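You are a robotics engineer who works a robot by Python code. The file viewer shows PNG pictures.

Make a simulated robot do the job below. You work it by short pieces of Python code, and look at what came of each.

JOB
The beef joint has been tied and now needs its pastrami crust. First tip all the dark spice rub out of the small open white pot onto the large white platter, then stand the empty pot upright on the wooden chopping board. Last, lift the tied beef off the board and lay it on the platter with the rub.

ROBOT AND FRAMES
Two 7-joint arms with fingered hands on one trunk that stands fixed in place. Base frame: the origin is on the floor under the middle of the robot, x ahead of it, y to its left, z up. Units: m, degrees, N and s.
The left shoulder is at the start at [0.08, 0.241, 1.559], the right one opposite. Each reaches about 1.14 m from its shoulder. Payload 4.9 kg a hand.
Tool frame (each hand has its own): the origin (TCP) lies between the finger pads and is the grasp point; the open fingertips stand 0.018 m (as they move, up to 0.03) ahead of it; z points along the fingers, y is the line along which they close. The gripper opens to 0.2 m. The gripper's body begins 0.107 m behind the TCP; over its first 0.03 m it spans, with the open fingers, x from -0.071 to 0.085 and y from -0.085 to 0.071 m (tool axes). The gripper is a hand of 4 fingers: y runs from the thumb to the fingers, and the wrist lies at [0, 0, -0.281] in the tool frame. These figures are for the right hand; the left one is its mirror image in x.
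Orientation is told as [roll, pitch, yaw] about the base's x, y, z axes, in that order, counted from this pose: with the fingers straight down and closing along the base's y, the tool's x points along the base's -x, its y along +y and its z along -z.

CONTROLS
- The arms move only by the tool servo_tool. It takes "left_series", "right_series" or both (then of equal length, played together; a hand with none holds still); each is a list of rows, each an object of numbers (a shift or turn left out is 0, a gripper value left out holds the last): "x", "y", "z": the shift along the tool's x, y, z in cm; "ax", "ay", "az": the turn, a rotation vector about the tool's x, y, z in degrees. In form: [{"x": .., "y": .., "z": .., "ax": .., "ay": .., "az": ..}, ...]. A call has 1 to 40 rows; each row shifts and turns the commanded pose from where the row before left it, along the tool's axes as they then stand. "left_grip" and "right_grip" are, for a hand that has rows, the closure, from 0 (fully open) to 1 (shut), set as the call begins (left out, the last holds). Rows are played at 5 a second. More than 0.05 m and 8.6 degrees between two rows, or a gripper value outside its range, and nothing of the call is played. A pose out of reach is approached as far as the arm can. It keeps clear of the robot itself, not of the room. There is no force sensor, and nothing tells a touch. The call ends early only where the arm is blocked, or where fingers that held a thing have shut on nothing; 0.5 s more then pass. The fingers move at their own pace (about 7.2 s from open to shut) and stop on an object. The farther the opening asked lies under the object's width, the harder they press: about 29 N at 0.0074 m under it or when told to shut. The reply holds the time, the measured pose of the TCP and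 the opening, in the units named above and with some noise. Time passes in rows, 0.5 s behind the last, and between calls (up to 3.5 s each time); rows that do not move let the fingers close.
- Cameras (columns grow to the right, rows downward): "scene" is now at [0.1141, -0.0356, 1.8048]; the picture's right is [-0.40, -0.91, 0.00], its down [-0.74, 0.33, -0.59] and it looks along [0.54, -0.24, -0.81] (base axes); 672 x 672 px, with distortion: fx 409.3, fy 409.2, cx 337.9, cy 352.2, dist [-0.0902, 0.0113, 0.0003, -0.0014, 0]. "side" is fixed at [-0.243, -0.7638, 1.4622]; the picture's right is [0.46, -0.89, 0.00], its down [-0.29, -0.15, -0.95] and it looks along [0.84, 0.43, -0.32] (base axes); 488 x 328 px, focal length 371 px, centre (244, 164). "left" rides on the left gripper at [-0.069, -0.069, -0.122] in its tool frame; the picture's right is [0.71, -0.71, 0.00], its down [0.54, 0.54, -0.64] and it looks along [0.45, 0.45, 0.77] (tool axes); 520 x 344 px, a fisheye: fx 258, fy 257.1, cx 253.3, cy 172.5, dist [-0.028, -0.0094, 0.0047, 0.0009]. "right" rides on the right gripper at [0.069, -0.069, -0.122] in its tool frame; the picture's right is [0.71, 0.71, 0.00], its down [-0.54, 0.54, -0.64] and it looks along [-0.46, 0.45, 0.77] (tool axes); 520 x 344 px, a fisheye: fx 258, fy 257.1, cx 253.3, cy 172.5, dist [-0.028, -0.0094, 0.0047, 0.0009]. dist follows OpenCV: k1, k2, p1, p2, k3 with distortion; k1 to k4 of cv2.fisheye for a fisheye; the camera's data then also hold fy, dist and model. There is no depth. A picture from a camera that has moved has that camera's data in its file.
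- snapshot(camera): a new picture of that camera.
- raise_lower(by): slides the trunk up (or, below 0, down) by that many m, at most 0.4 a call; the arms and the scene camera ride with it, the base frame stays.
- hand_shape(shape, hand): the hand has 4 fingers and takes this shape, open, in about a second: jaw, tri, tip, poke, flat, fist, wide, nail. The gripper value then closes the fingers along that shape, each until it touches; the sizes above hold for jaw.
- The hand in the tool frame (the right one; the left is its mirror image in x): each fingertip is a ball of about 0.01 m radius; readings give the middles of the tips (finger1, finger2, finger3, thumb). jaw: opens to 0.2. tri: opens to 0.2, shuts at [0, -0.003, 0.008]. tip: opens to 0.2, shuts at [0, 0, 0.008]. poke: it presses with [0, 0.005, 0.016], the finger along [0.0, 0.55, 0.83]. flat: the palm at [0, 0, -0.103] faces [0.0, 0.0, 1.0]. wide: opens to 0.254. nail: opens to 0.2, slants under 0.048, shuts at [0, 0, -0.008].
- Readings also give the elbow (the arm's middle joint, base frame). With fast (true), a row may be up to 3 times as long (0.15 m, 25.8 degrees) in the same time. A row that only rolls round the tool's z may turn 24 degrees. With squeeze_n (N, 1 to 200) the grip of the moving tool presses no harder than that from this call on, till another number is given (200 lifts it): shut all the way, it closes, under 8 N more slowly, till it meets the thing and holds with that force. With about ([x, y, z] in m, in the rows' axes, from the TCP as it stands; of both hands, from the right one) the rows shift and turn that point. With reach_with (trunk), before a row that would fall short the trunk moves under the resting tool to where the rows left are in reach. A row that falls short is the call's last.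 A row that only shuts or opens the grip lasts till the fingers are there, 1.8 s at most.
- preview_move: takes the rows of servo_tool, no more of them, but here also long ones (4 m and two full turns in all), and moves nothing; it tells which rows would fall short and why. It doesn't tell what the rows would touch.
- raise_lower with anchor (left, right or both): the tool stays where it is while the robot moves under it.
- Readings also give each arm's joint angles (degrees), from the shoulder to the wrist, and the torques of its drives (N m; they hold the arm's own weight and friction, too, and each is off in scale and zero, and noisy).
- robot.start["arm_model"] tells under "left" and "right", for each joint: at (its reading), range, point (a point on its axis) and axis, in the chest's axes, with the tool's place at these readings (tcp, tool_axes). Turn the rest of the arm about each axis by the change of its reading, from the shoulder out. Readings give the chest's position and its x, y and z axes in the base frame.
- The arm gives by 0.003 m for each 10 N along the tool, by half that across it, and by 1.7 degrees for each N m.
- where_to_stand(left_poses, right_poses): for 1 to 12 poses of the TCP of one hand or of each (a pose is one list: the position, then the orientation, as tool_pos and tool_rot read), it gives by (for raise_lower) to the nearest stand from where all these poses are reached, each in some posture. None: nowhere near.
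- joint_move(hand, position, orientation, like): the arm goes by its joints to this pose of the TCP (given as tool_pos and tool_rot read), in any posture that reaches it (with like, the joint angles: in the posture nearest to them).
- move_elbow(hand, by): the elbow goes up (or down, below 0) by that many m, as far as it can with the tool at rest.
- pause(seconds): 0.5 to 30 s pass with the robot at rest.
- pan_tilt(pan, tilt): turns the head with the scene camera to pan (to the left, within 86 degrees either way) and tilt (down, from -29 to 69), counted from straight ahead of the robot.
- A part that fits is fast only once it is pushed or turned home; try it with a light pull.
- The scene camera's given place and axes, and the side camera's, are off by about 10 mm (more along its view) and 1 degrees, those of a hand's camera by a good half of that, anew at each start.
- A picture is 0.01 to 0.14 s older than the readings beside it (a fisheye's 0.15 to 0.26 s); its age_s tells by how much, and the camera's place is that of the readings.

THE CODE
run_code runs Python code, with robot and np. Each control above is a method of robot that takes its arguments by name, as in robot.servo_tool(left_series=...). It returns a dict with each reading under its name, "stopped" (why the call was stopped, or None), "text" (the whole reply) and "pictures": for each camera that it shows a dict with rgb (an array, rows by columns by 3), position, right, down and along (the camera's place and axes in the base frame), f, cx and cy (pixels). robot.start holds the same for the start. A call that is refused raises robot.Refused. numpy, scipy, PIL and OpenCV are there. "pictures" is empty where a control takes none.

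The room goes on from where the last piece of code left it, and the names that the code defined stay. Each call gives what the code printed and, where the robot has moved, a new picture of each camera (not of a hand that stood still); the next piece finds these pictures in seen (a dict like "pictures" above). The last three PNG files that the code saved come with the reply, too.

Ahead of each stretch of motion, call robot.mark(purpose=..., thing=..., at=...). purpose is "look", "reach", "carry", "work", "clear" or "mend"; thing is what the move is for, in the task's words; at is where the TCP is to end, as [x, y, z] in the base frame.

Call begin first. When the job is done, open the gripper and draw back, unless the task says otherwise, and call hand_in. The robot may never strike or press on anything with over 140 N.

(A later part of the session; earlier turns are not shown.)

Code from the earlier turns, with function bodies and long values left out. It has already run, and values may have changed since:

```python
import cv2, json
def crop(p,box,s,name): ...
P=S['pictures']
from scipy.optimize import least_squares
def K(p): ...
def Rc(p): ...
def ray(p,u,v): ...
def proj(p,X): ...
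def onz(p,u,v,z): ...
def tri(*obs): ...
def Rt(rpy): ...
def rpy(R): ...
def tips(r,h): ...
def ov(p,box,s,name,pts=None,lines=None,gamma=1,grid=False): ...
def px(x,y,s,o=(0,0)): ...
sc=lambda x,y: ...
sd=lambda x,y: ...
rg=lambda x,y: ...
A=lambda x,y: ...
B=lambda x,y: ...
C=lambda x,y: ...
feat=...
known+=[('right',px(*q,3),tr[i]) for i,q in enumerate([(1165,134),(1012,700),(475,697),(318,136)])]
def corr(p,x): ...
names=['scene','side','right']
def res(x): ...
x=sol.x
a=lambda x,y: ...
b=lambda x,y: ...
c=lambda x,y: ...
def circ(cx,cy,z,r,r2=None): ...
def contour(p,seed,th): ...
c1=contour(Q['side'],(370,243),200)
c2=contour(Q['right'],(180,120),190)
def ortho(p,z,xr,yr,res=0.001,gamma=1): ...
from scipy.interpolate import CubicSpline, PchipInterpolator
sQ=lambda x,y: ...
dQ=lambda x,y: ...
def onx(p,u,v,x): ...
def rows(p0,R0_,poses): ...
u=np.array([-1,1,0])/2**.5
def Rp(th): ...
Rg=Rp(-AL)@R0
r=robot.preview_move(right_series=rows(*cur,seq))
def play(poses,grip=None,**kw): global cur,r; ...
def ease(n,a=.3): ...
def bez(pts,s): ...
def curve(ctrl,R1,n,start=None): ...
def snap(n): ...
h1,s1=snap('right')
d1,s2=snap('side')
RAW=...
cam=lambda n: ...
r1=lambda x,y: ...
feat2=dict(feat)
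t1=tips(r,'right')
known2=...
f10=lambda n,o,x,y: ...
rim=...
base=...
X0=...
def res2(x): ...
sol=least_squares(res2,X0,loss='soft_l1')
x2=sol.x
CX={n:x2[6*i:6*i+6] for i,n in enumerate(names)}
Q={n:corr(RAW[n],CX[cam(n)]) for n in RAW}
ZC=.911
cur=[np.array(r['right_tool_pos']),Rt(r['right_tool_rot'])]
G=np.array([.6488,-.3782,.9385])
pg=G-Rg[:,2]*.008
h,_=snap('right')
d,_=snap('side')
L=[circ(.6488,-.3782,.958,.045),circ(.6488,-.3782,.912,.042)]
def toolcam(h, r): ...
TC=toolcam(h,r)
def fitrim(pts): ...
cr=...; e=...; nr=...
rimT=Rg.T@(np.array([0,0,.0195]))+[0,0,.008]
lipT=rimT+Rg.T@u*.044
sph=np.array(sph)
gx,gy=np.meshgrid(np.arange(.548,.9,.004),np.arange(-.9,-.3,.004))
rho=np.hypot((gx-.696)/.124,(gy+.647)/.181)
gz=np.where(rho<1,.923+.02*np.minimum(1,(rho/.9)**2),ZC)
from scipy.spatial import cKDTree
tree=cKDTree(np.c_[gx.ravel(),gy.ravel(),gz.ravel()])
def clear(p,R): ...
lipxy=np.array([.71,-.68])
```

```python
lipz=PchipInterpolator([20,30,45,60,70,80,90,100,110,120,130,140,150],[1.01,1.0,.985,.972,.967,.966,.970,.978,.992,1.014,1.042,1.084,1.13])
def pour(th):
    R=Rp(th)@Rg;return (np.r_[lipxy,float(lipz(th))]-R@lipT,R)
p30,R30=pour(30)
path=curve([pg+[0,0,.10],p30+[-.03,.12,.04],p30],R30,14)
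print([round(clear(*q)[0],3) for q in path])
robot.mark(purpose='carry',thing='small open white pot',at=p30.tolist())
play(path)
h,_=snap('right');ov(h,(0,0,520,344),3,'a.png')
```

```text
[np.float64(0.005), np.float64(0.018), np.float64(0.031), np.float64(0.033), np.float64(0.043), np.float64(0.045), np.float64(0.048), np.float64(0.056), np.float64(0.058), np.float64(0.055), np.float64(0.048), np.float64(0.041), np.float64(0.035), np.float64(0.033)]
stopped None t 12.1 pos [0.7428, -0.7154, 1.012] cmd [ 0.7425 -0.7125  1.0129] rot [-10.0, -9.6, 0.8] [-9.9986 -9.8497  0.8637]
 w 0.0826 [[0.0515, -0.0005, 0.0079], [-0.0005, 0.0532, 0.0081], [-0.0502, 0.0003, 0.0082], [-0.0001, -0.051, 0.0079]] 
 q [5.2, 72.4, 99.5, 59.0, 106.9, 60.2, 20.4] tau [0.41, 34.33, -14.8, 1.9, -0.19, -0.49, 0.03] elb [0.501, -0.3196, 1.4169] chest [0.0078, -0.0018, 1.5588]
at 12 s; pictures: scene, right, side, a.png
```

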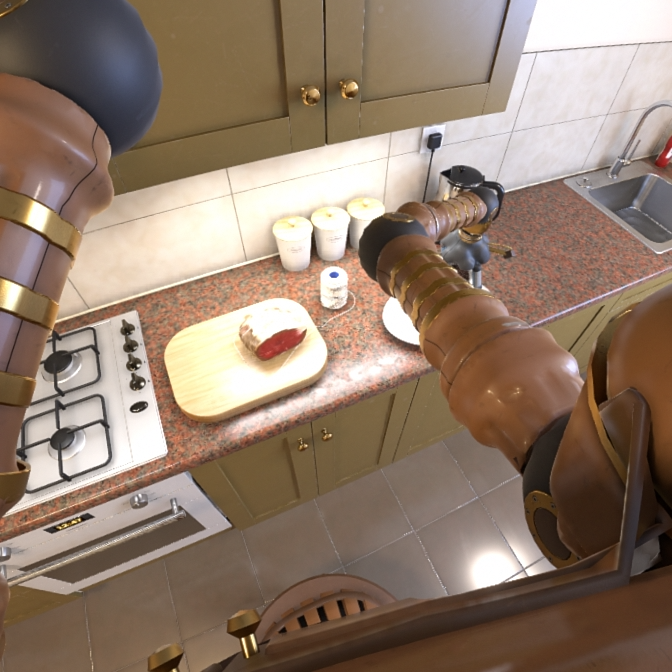

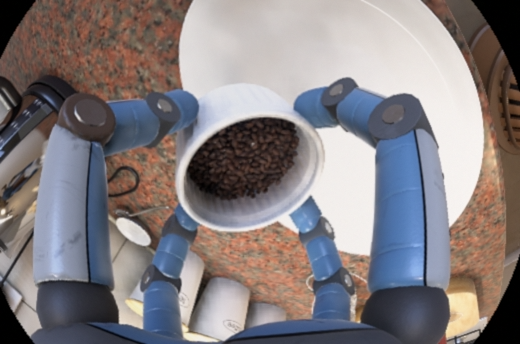

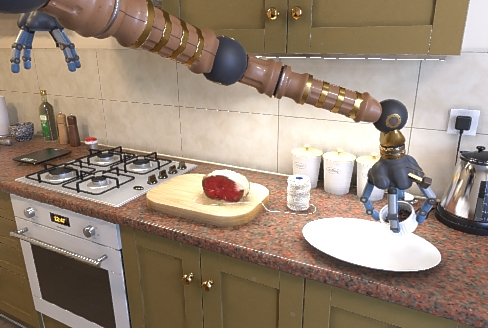

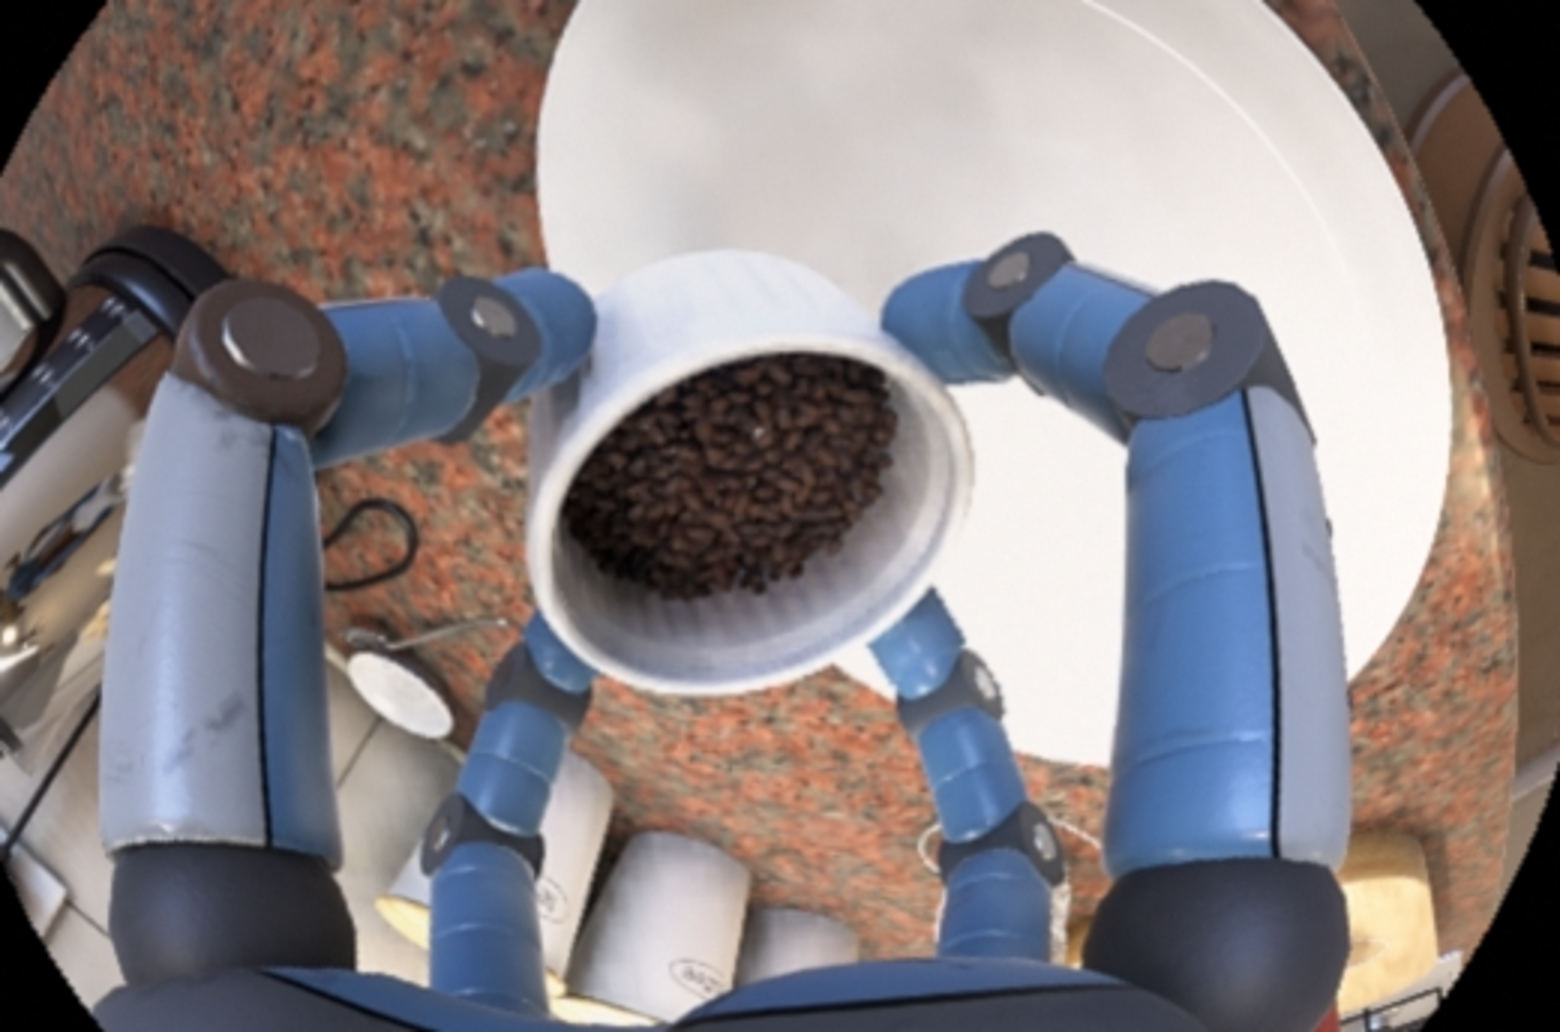

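```python
pv=robot.preview_move(right_series=rows(*cur,[pour(t) for t in range(35,141,5)]));print(pv['text'])
if pv['text'].startswith('every row'):
    robot.mark(purpose='work',thing='dark spice rub, out of the pot onto the platter',at=pour(125)[0].tolist())
    ths=[32,36,41,46,51,55,58.5,61.5,64,66,68,70,72,74,76,78,80]
    play([pour(t) for t in ths])
    h,_=snap('right');ov(h,(0,0,520,344),3,'a.png')
    d,_=snap('side');ov(d,(270,150,470,290),6,'b.png')
```

```text
every row is in reach
right fingertips at the last pose, as now bent (base frame): [[0.684, -0.707, 1.095], [0.737, -0.656, 1.094], [0.707, -0.629, 1.155], [0.656, -0.679, 1.155]]
stopped None t 16.3 pos [0.7257, -0.6954, 1.0076] cmd [ 0.7239 -0.6939  1.0095] rot [-54.7, -39.6, 21.1] [-55.4037 -39.4603  21.3287]
 w 0.0827 [[0.051, 0.0007, 0.0088], [-0.0005, 0.0532, 0.0081], [-0.0502, 0.0003, 0.0082], [-0.0001, -0.051, 0.0079]] 
 q [-10.9, 15.4, 52.5, 86.3, 162.6, 32.0, 51.1] tau [-0.05, 17.55, -4.82, 18.48, -0.16, -1.66, -0.12] elb [0.2253, -0.2462, 1.1376] chest [0.0065, -0.0007, 1.5585]
at 17 s; pictures: scene, right, side, a.png, b.png
```

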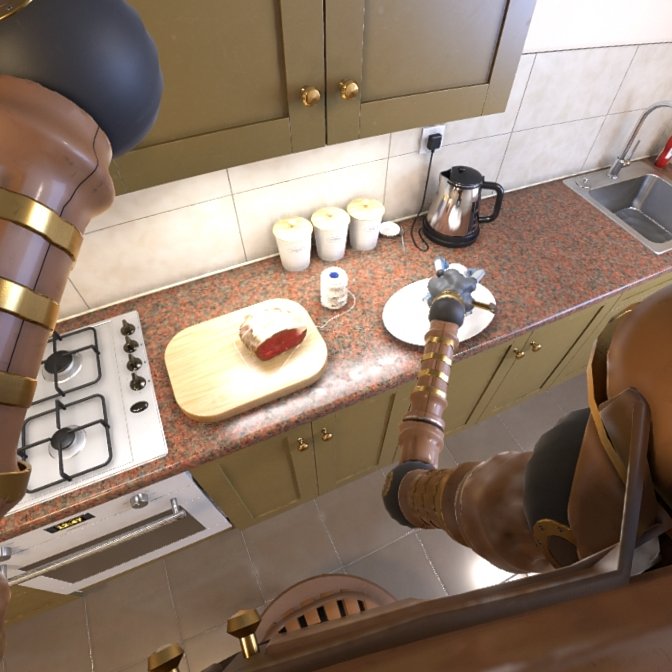

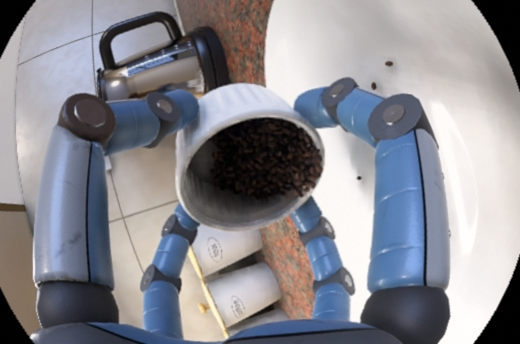

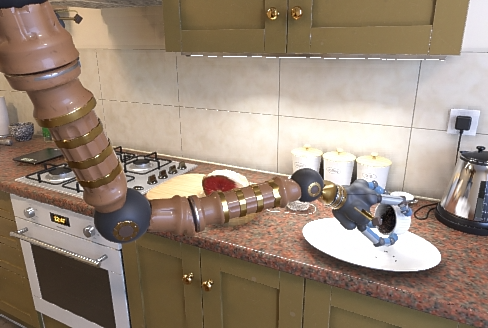

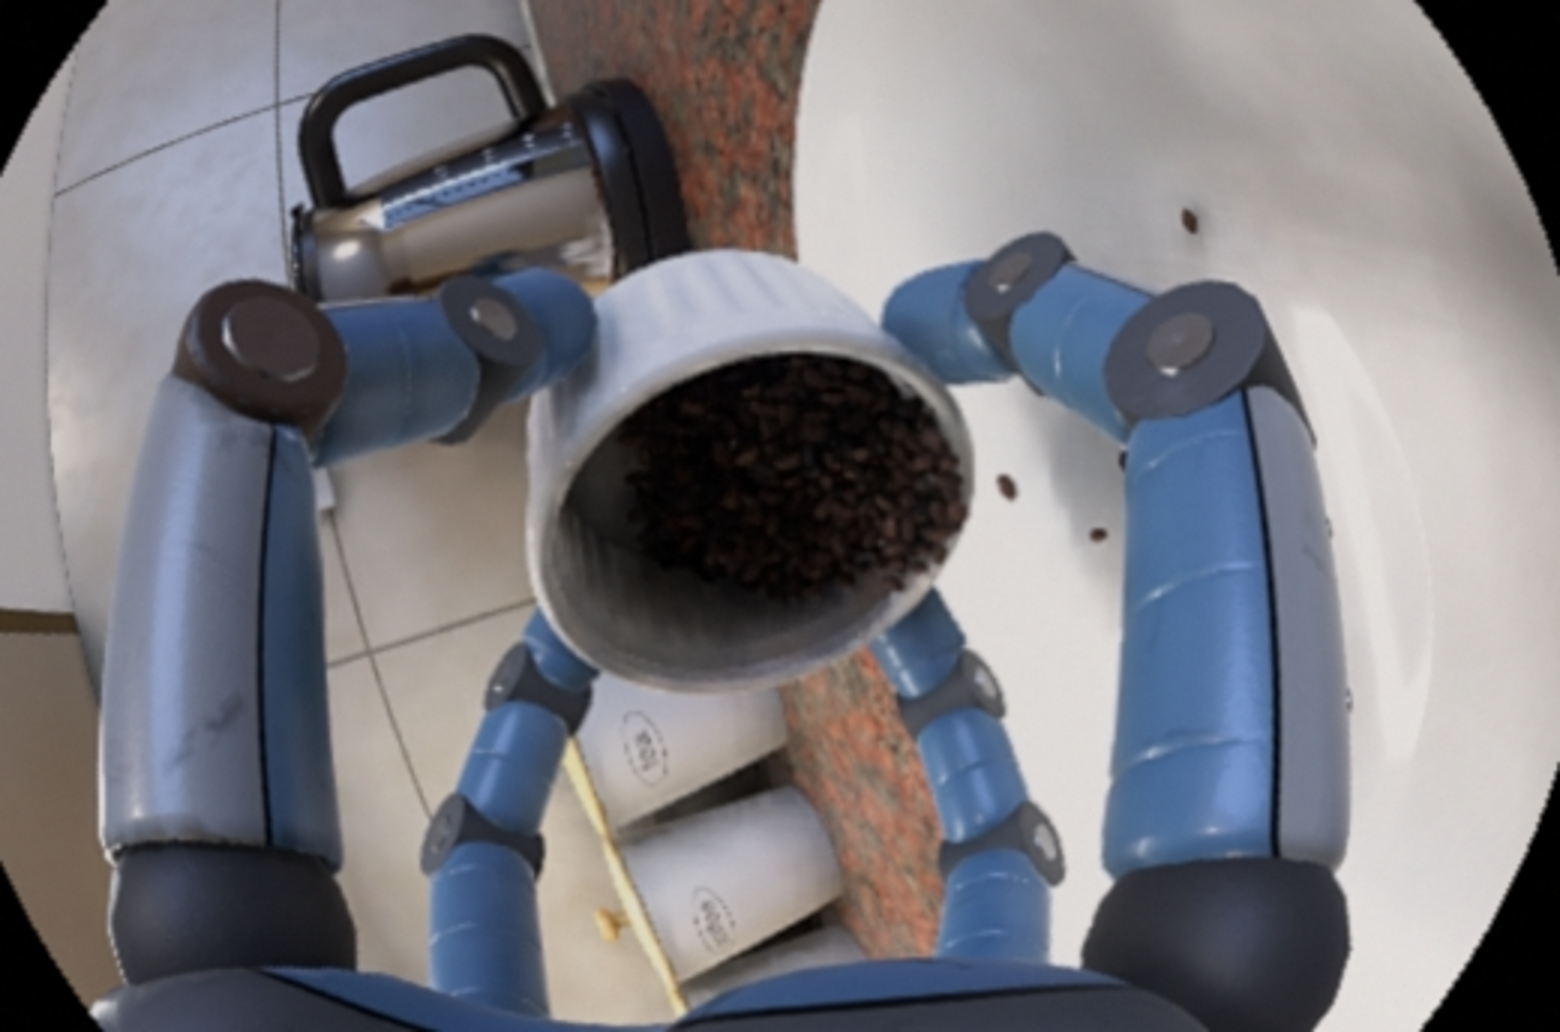

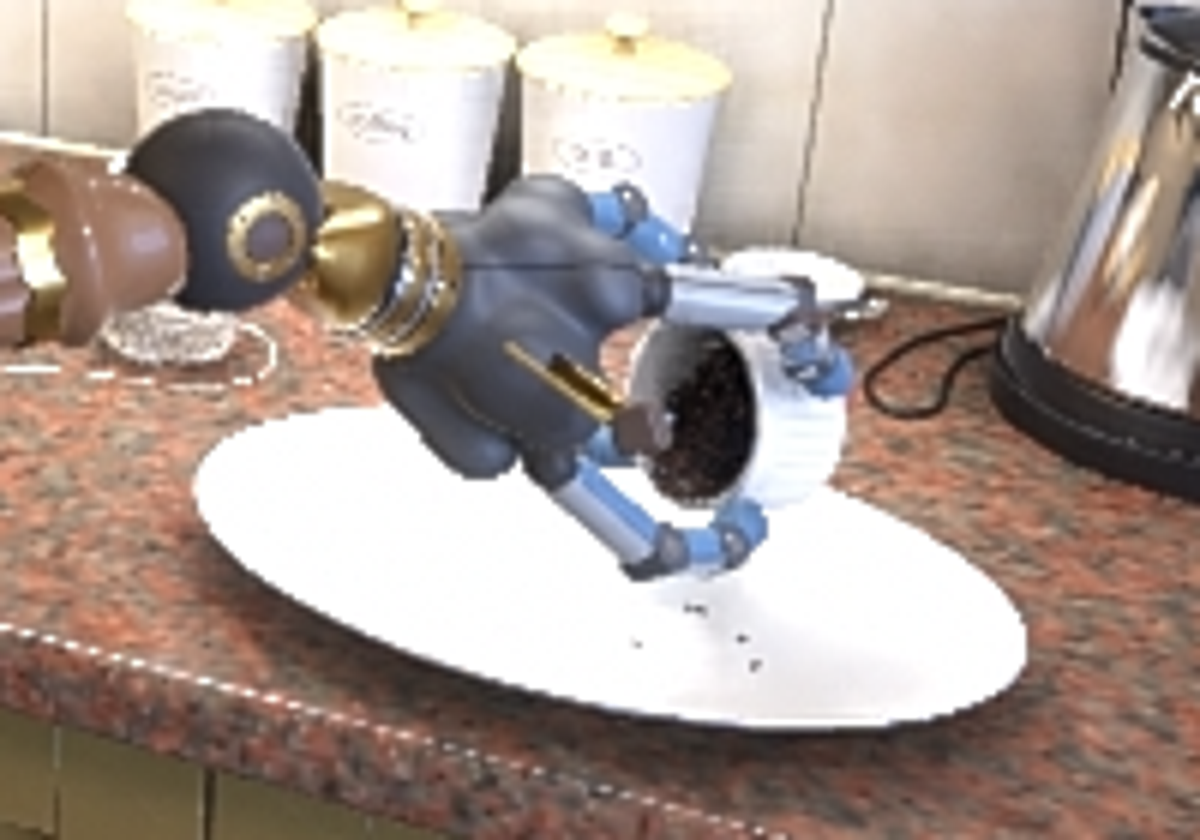

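```python
print(tri((h,)+px(1190,220,3),(d,)+px(755,665,6,(270,150))))
for q in [(1190,220),(1007,487),(1098,535),(1122,460)]: print(onz(h,*px(*q,3),.92))
for q in [(755,665),(742,639),(636,643),(695,609)]: print(onz(d,*px(*q,6,(270,150)),.92))
pv=robot.preview_move(right_series=rows(*cur,[pour(t) for t in range(82,141,2)]));print(pv['text'])
if pv['text'].startswith('every row'):
    play([pour(t) for t in np.arange(82,113,2)])
    h,_=snap('right');ov(h,(0,0,520,344),3,'a.png')
    d,_=snap('side');ov(d,(270,150,470,290),6,'b.png')
```

```text
(array([ 0.6667, -0.7234,  0.9183]), [0.0033, 0.0033])
[ 0.6641 -0.7198  0.92  ]
[ 0.7537 -0.6793  0.92  ]
[ 0.7237 -0.6611  0.92  ]
[ 0.7076 -0.6777  0.92  ]
[ 0.6667 -0.7264  0.92  ]
[ 0.6855 -0.719   0.92  ]
[ 0.6613 -0.6786  0.92  ]
[ 0.7015 -0.6975  0.92  ]
every row is in reach
right fingertips at the last pose, as now bent (base frame): [[0.686, -0.708, 1.095], [0.737, -0.657, 1.095], [0.707, -0.63, 1.155], [0.656, -0.68, 1.156]]
stopped None t 20.9 pos [0.7062, -0.6777, 1.0413] cmd [ 0.7055 -0.6755  1.043 ] rot [-97.9, -44.7, 50.3] [-98.4545 -44.687   50.9674]
 w 0.0829 [[0.051, 0.0007, 0.0088], [-0.0005, 0.0532, 0.0081], [-0.0509, 0.0001, 0.0082], [-0.0004, -0.0497, 0.0076]] 
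 q [-33.0, 25.0, 93.1, 75.9, 130.9, -21.5, 67.9] tau [0.1, 14.53, -8.62, 16.55, 0.13, -1.64, -0.04] elb [0.2613, -0.1722, 1.1534] chest [0.0066, -0.0002, 1.5585]
at 22 s; pictures: scene, right, side, a.png, b.png
```

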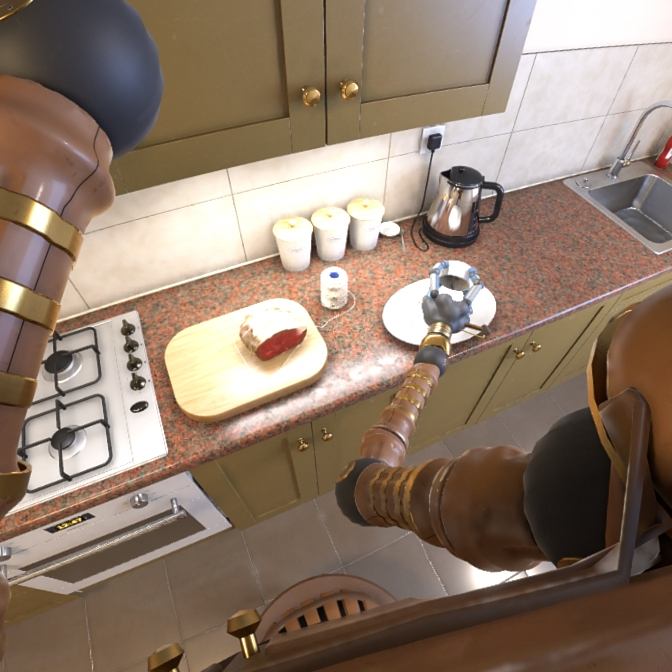

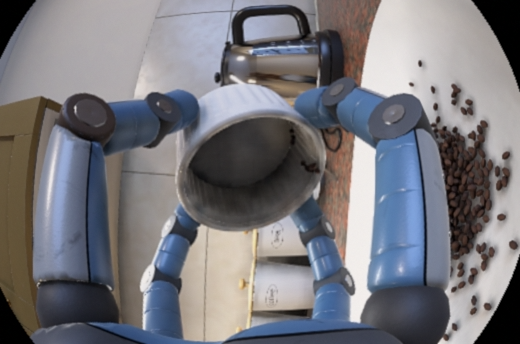

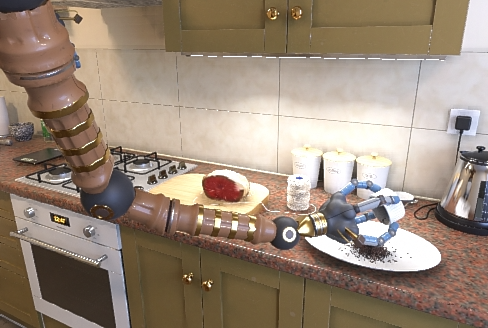

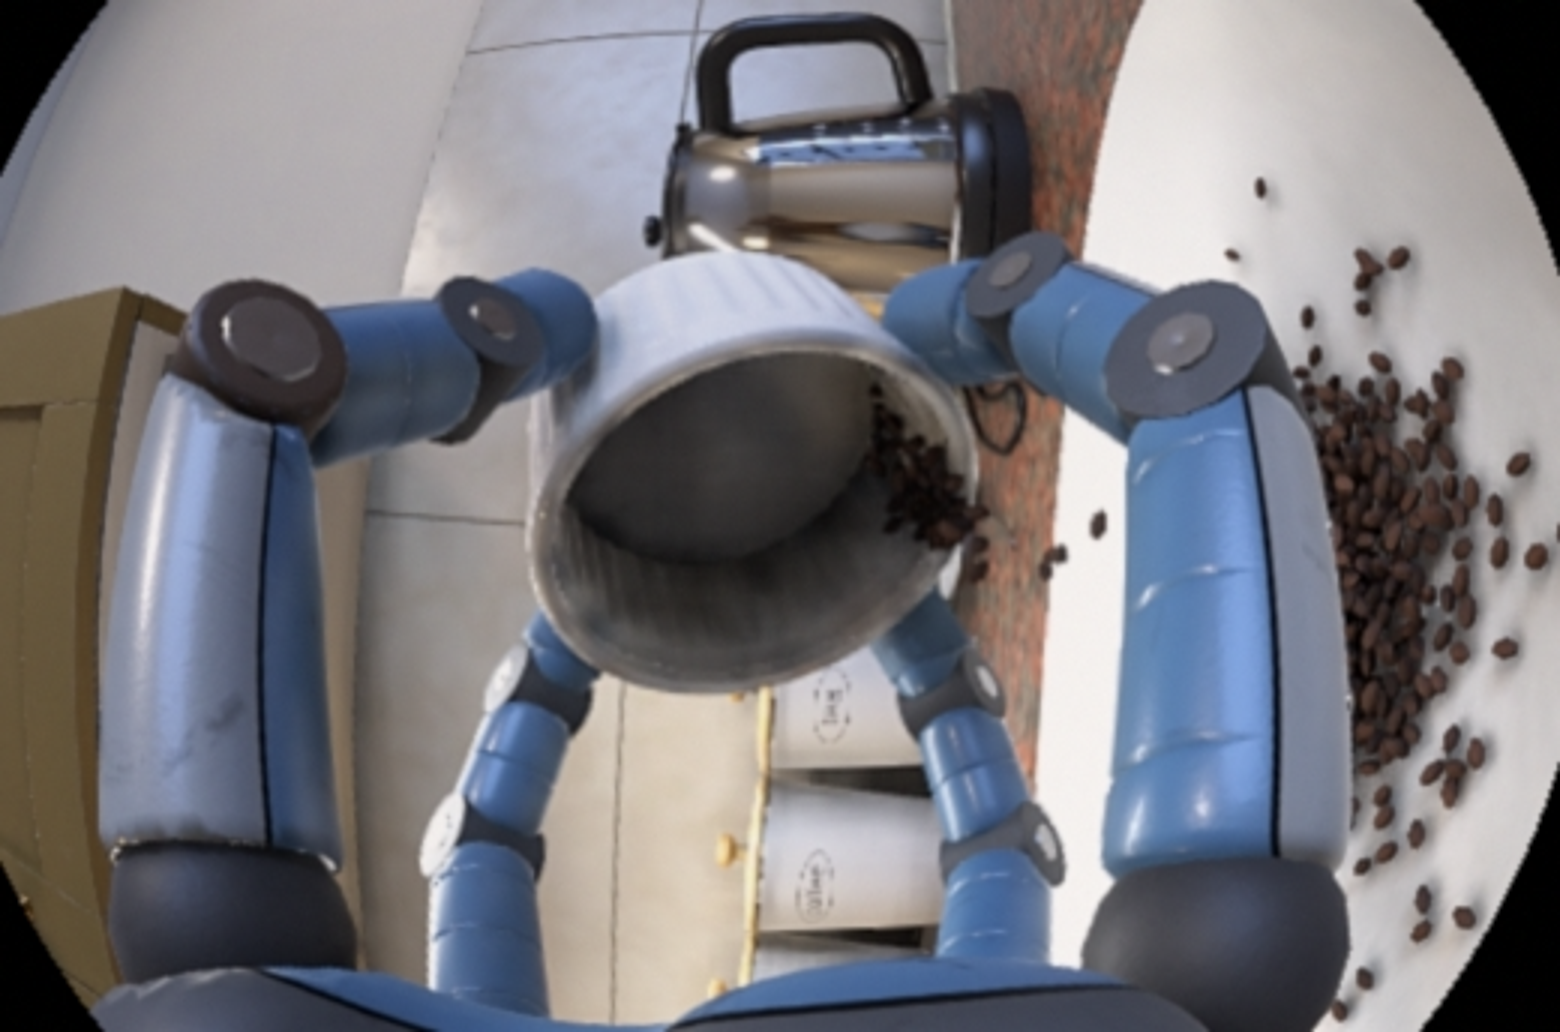

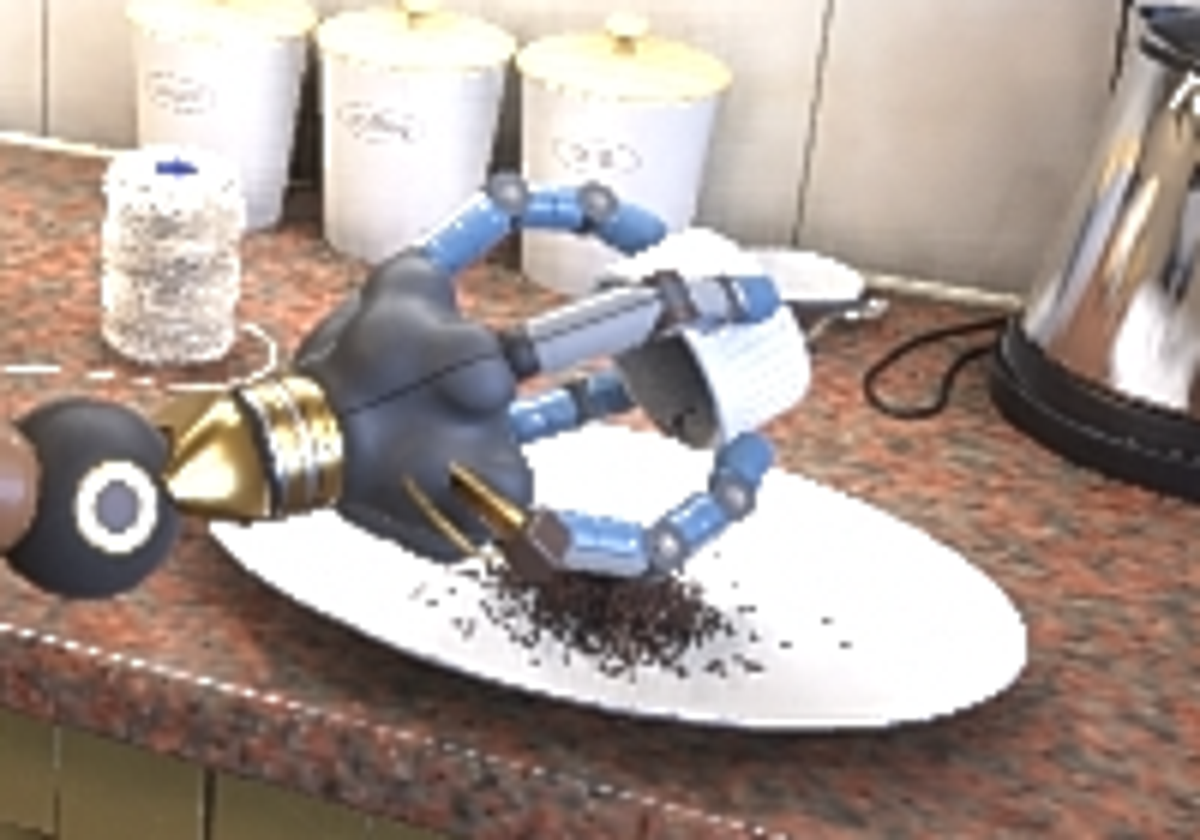

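```python
def pour2(t):
    p,R=pour(t);k=min(1,(t-112)/10);return p+k*np.array([.004,-.002,.002]),R
play([pour2(t) for t in [114,116,118,120,122,124,125.5,126]])
h,_=snap('right');ov(h,(0,0,520,344),3,'a.png',gamma=.6)
d,_=snap('side');ov(d,(270,150,470,290),6,'b.png')
```

```text
stopped None t 24.3 pos [0.7034, -0.673, 1.0745] cmd [ 0.7016 -0.6696  1.076 ] rot [-116.8, -42.0, 63.6] [-117.2363  -41.6411   63.8817]
 w 0.0829 [[0.051, 0.0007, 0.0088], [-0.0005, 0.0532, 0.0081], [-0.0497, 0.0001, 0.0079], [-0.0004, -0.0497, 0.0076]] 
 q [-26.0, 28.1, 93.3, 68.0, 134.2, -42.0, 61.0] tau [-0.77, 15.77, -8.9, 14.69, 0.37, -1.75, -0.13] elb [0.2845, -0.1864, 1.163] chest [0.0067, -0.0003, 1.5585]
at 24 s; pictures: scene, right, side, a.png, b.png
```

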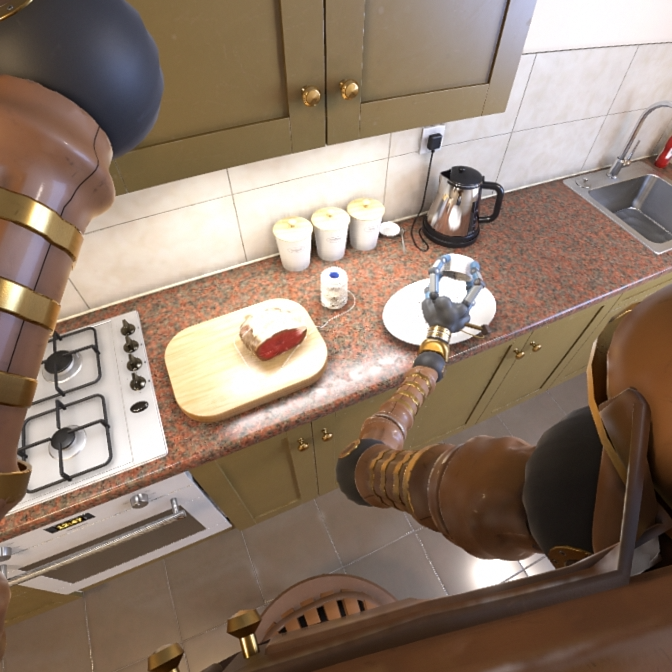

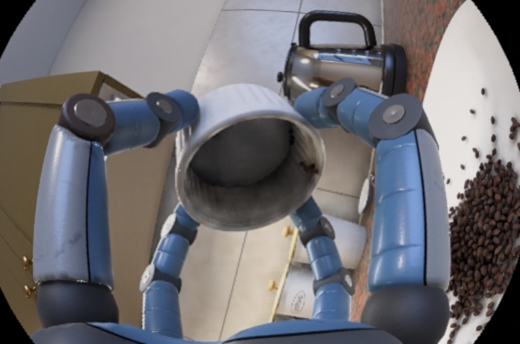

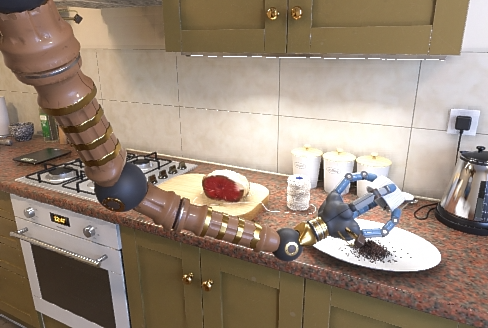

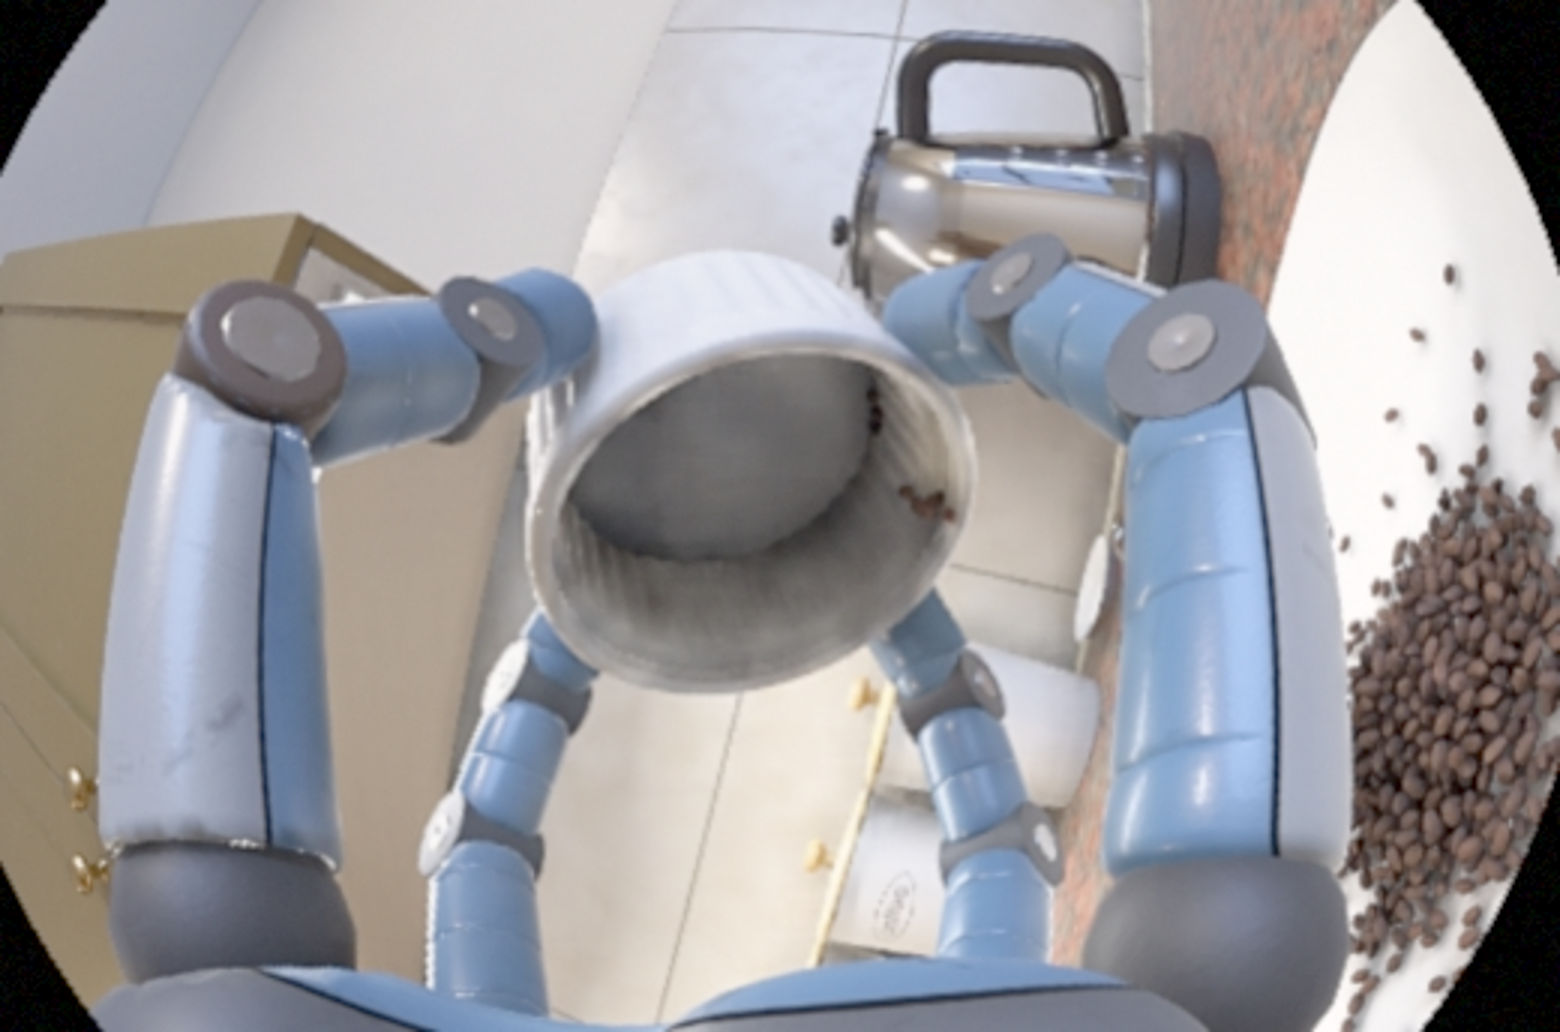

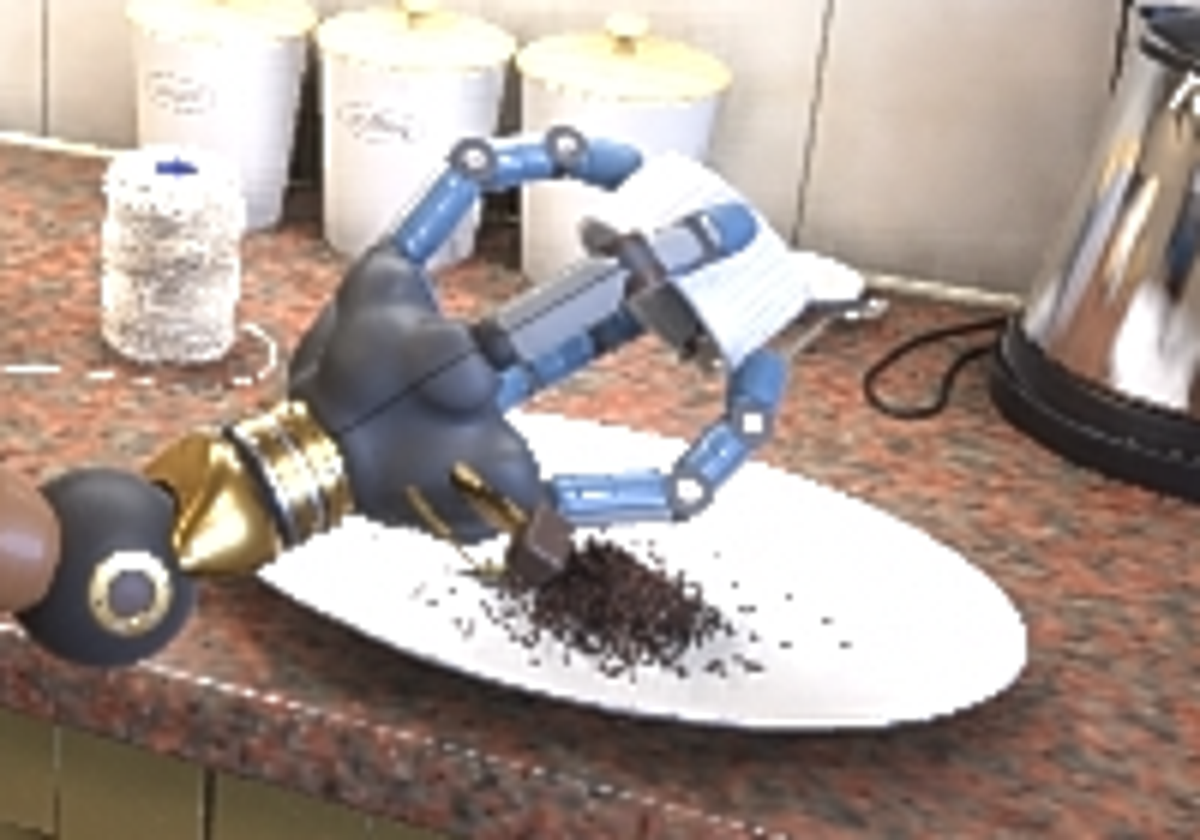

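```python
def pour3(t):
    p,R=pour2(t);k=min(1,(t-126)/12);return p+k*np.array([-.012,.006,.008]),R
path=[pour3(t) for t in [128,131,134,137,140,142,143]]
print([round(clear(*q)[0],3) for q in path])
pv=robot.preview_move(right_series=rows(*cur,path));print(pv['text'])
robot.mark(purpose='work',thing='dark spice rub, out of the pot onto the platter',at=path[-1][0].tolist())
play(path)
h,_=snap('right');ov(h,(0,0,520,344),3,'a.png',gamma=.6)
d,_=snap('side');ov(d,(270,130,470,290),6,'b.png')
```

```text
[np.float64(0.022), np.float64(0.027), np.float64(0.027), np.float64(0.028), np.float64(0.026), np.float64(0.025), np.float64(0.024)]
every row is in reach
right fingertips at the last pose, as now bent (base frame): [[0.677, -0.703, 1.118], [0.729, -0.652, 1.118], [0.697, -0.623, 1.176], [0.647, -0.673, 1.176]]
stopped None t 26.2 pos [0.6813, -0.6578, 1.1435] cmd [ 0.6809 -0.6549  1.1446] rot [-136.5, -34.7, 75.5] [-136.8213  -34.3829   76.0402]
 w 0.0829 [[0.051, 0.0007, 0.0088], [-0.0005, 0.0532, 0.0081], [-0.0498, 0.0009, 0.0075], [-0.0004, -0.0497, 0.0076]] 
 q [-21.1, 29.5, 91.3, 64.7, 137.4, -60.2, 57.4] tau [-2.2, 17.7, -8.53, 13.84, 0.29, -1.67, 0.08] elb [0.2995, -0.2018, 1.1685] chest [0.0069, -0.0004, 1.5585]
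at 26 s; pictures: scene, right, side, a.png, b.png
```

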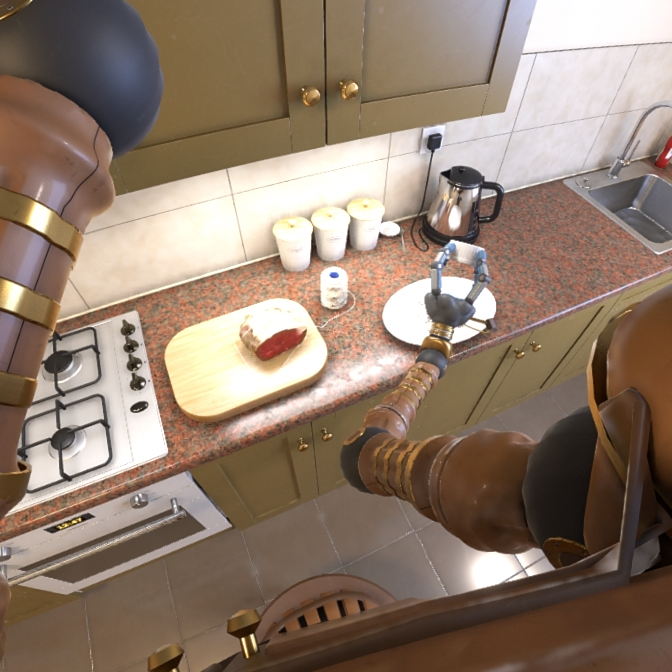

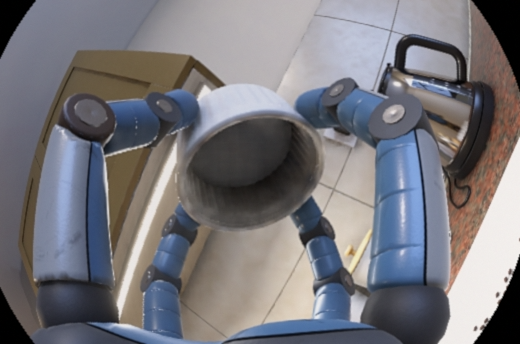

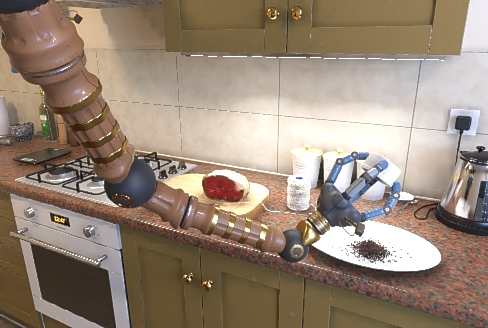

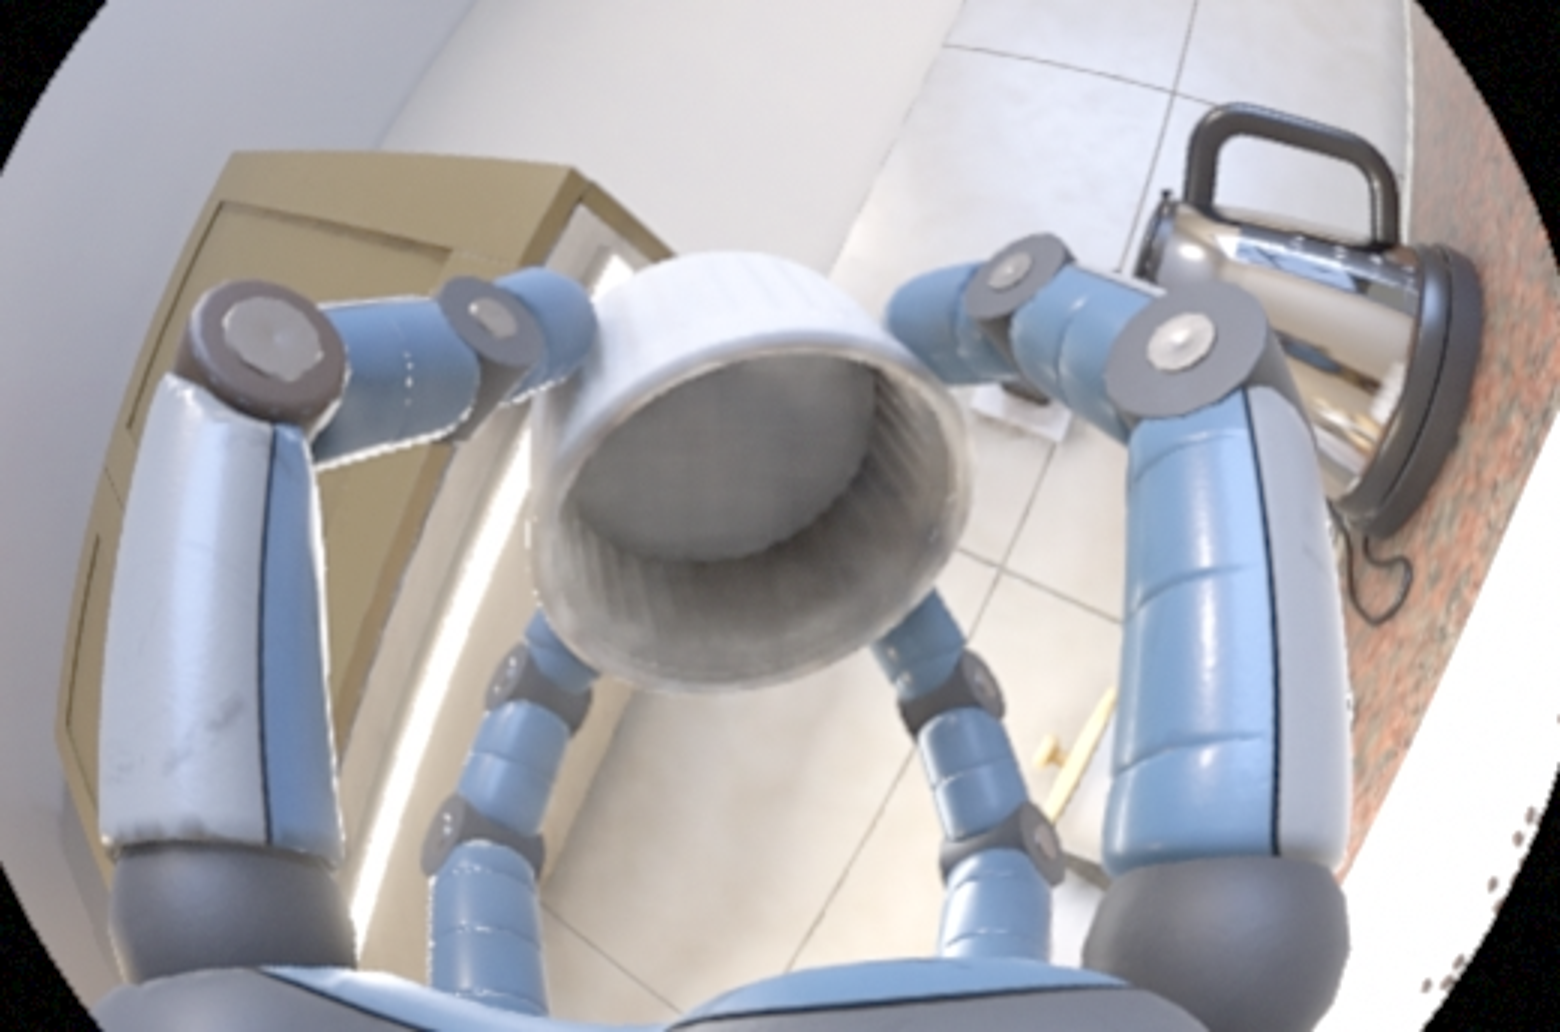

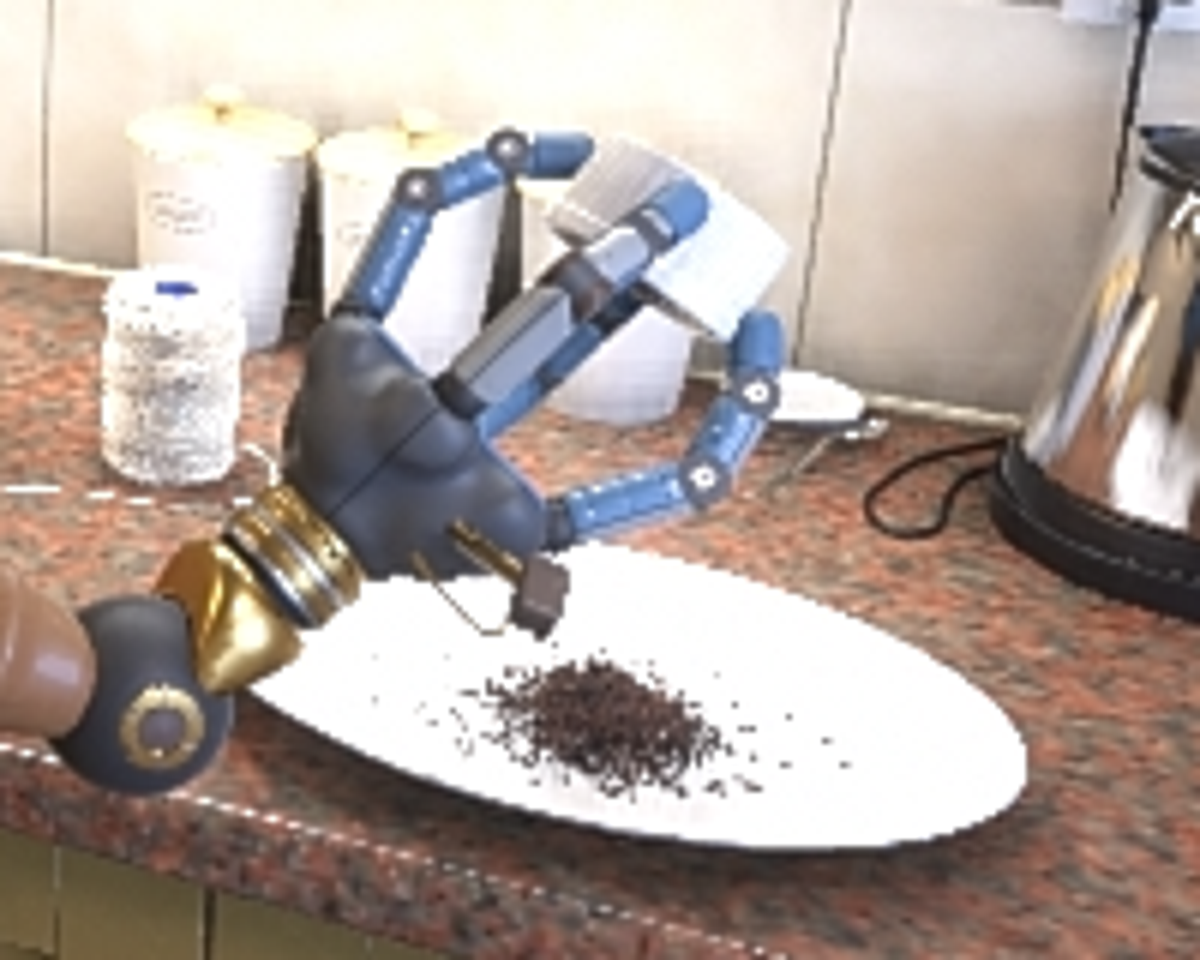

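```python
cs,_=snap('scene');ds,_=snap('side')
# board's top edge in several views
ea=[(60,470),(85,405),(140,358),(300,300),(430,252),(520,234),(590,255),(630,292),(680,375),(708,450),(695,505),(640,552),(450,632),(260,703),(190,703),(130,665),(85,570)]
eb=[(66,222),(95,190),(140,162),(200,138),(520,177),(556,205),(530,248),(470,285),(420,302),(350,303),(200,272),(100,247)]
eh=[(530,825),(545,785),(620,715),(720,625),(800,565),(880,535),(950,527),(1010,540),(1100,615),(1145,655),(560,865),(640,885)]
import matplotlib; matplotlib.use('Agg')
```

```text
Traceback (most recent call last):
  File "code18", line 7, in <module>
    import matplotlib; matplotlib.use('Agg')
    ^^^^^^^^^^^^^^^^^
ModuleNotFoundError: No module named 'matplotlib'
at 26 s; pictures: none, as the robot has not moved
```

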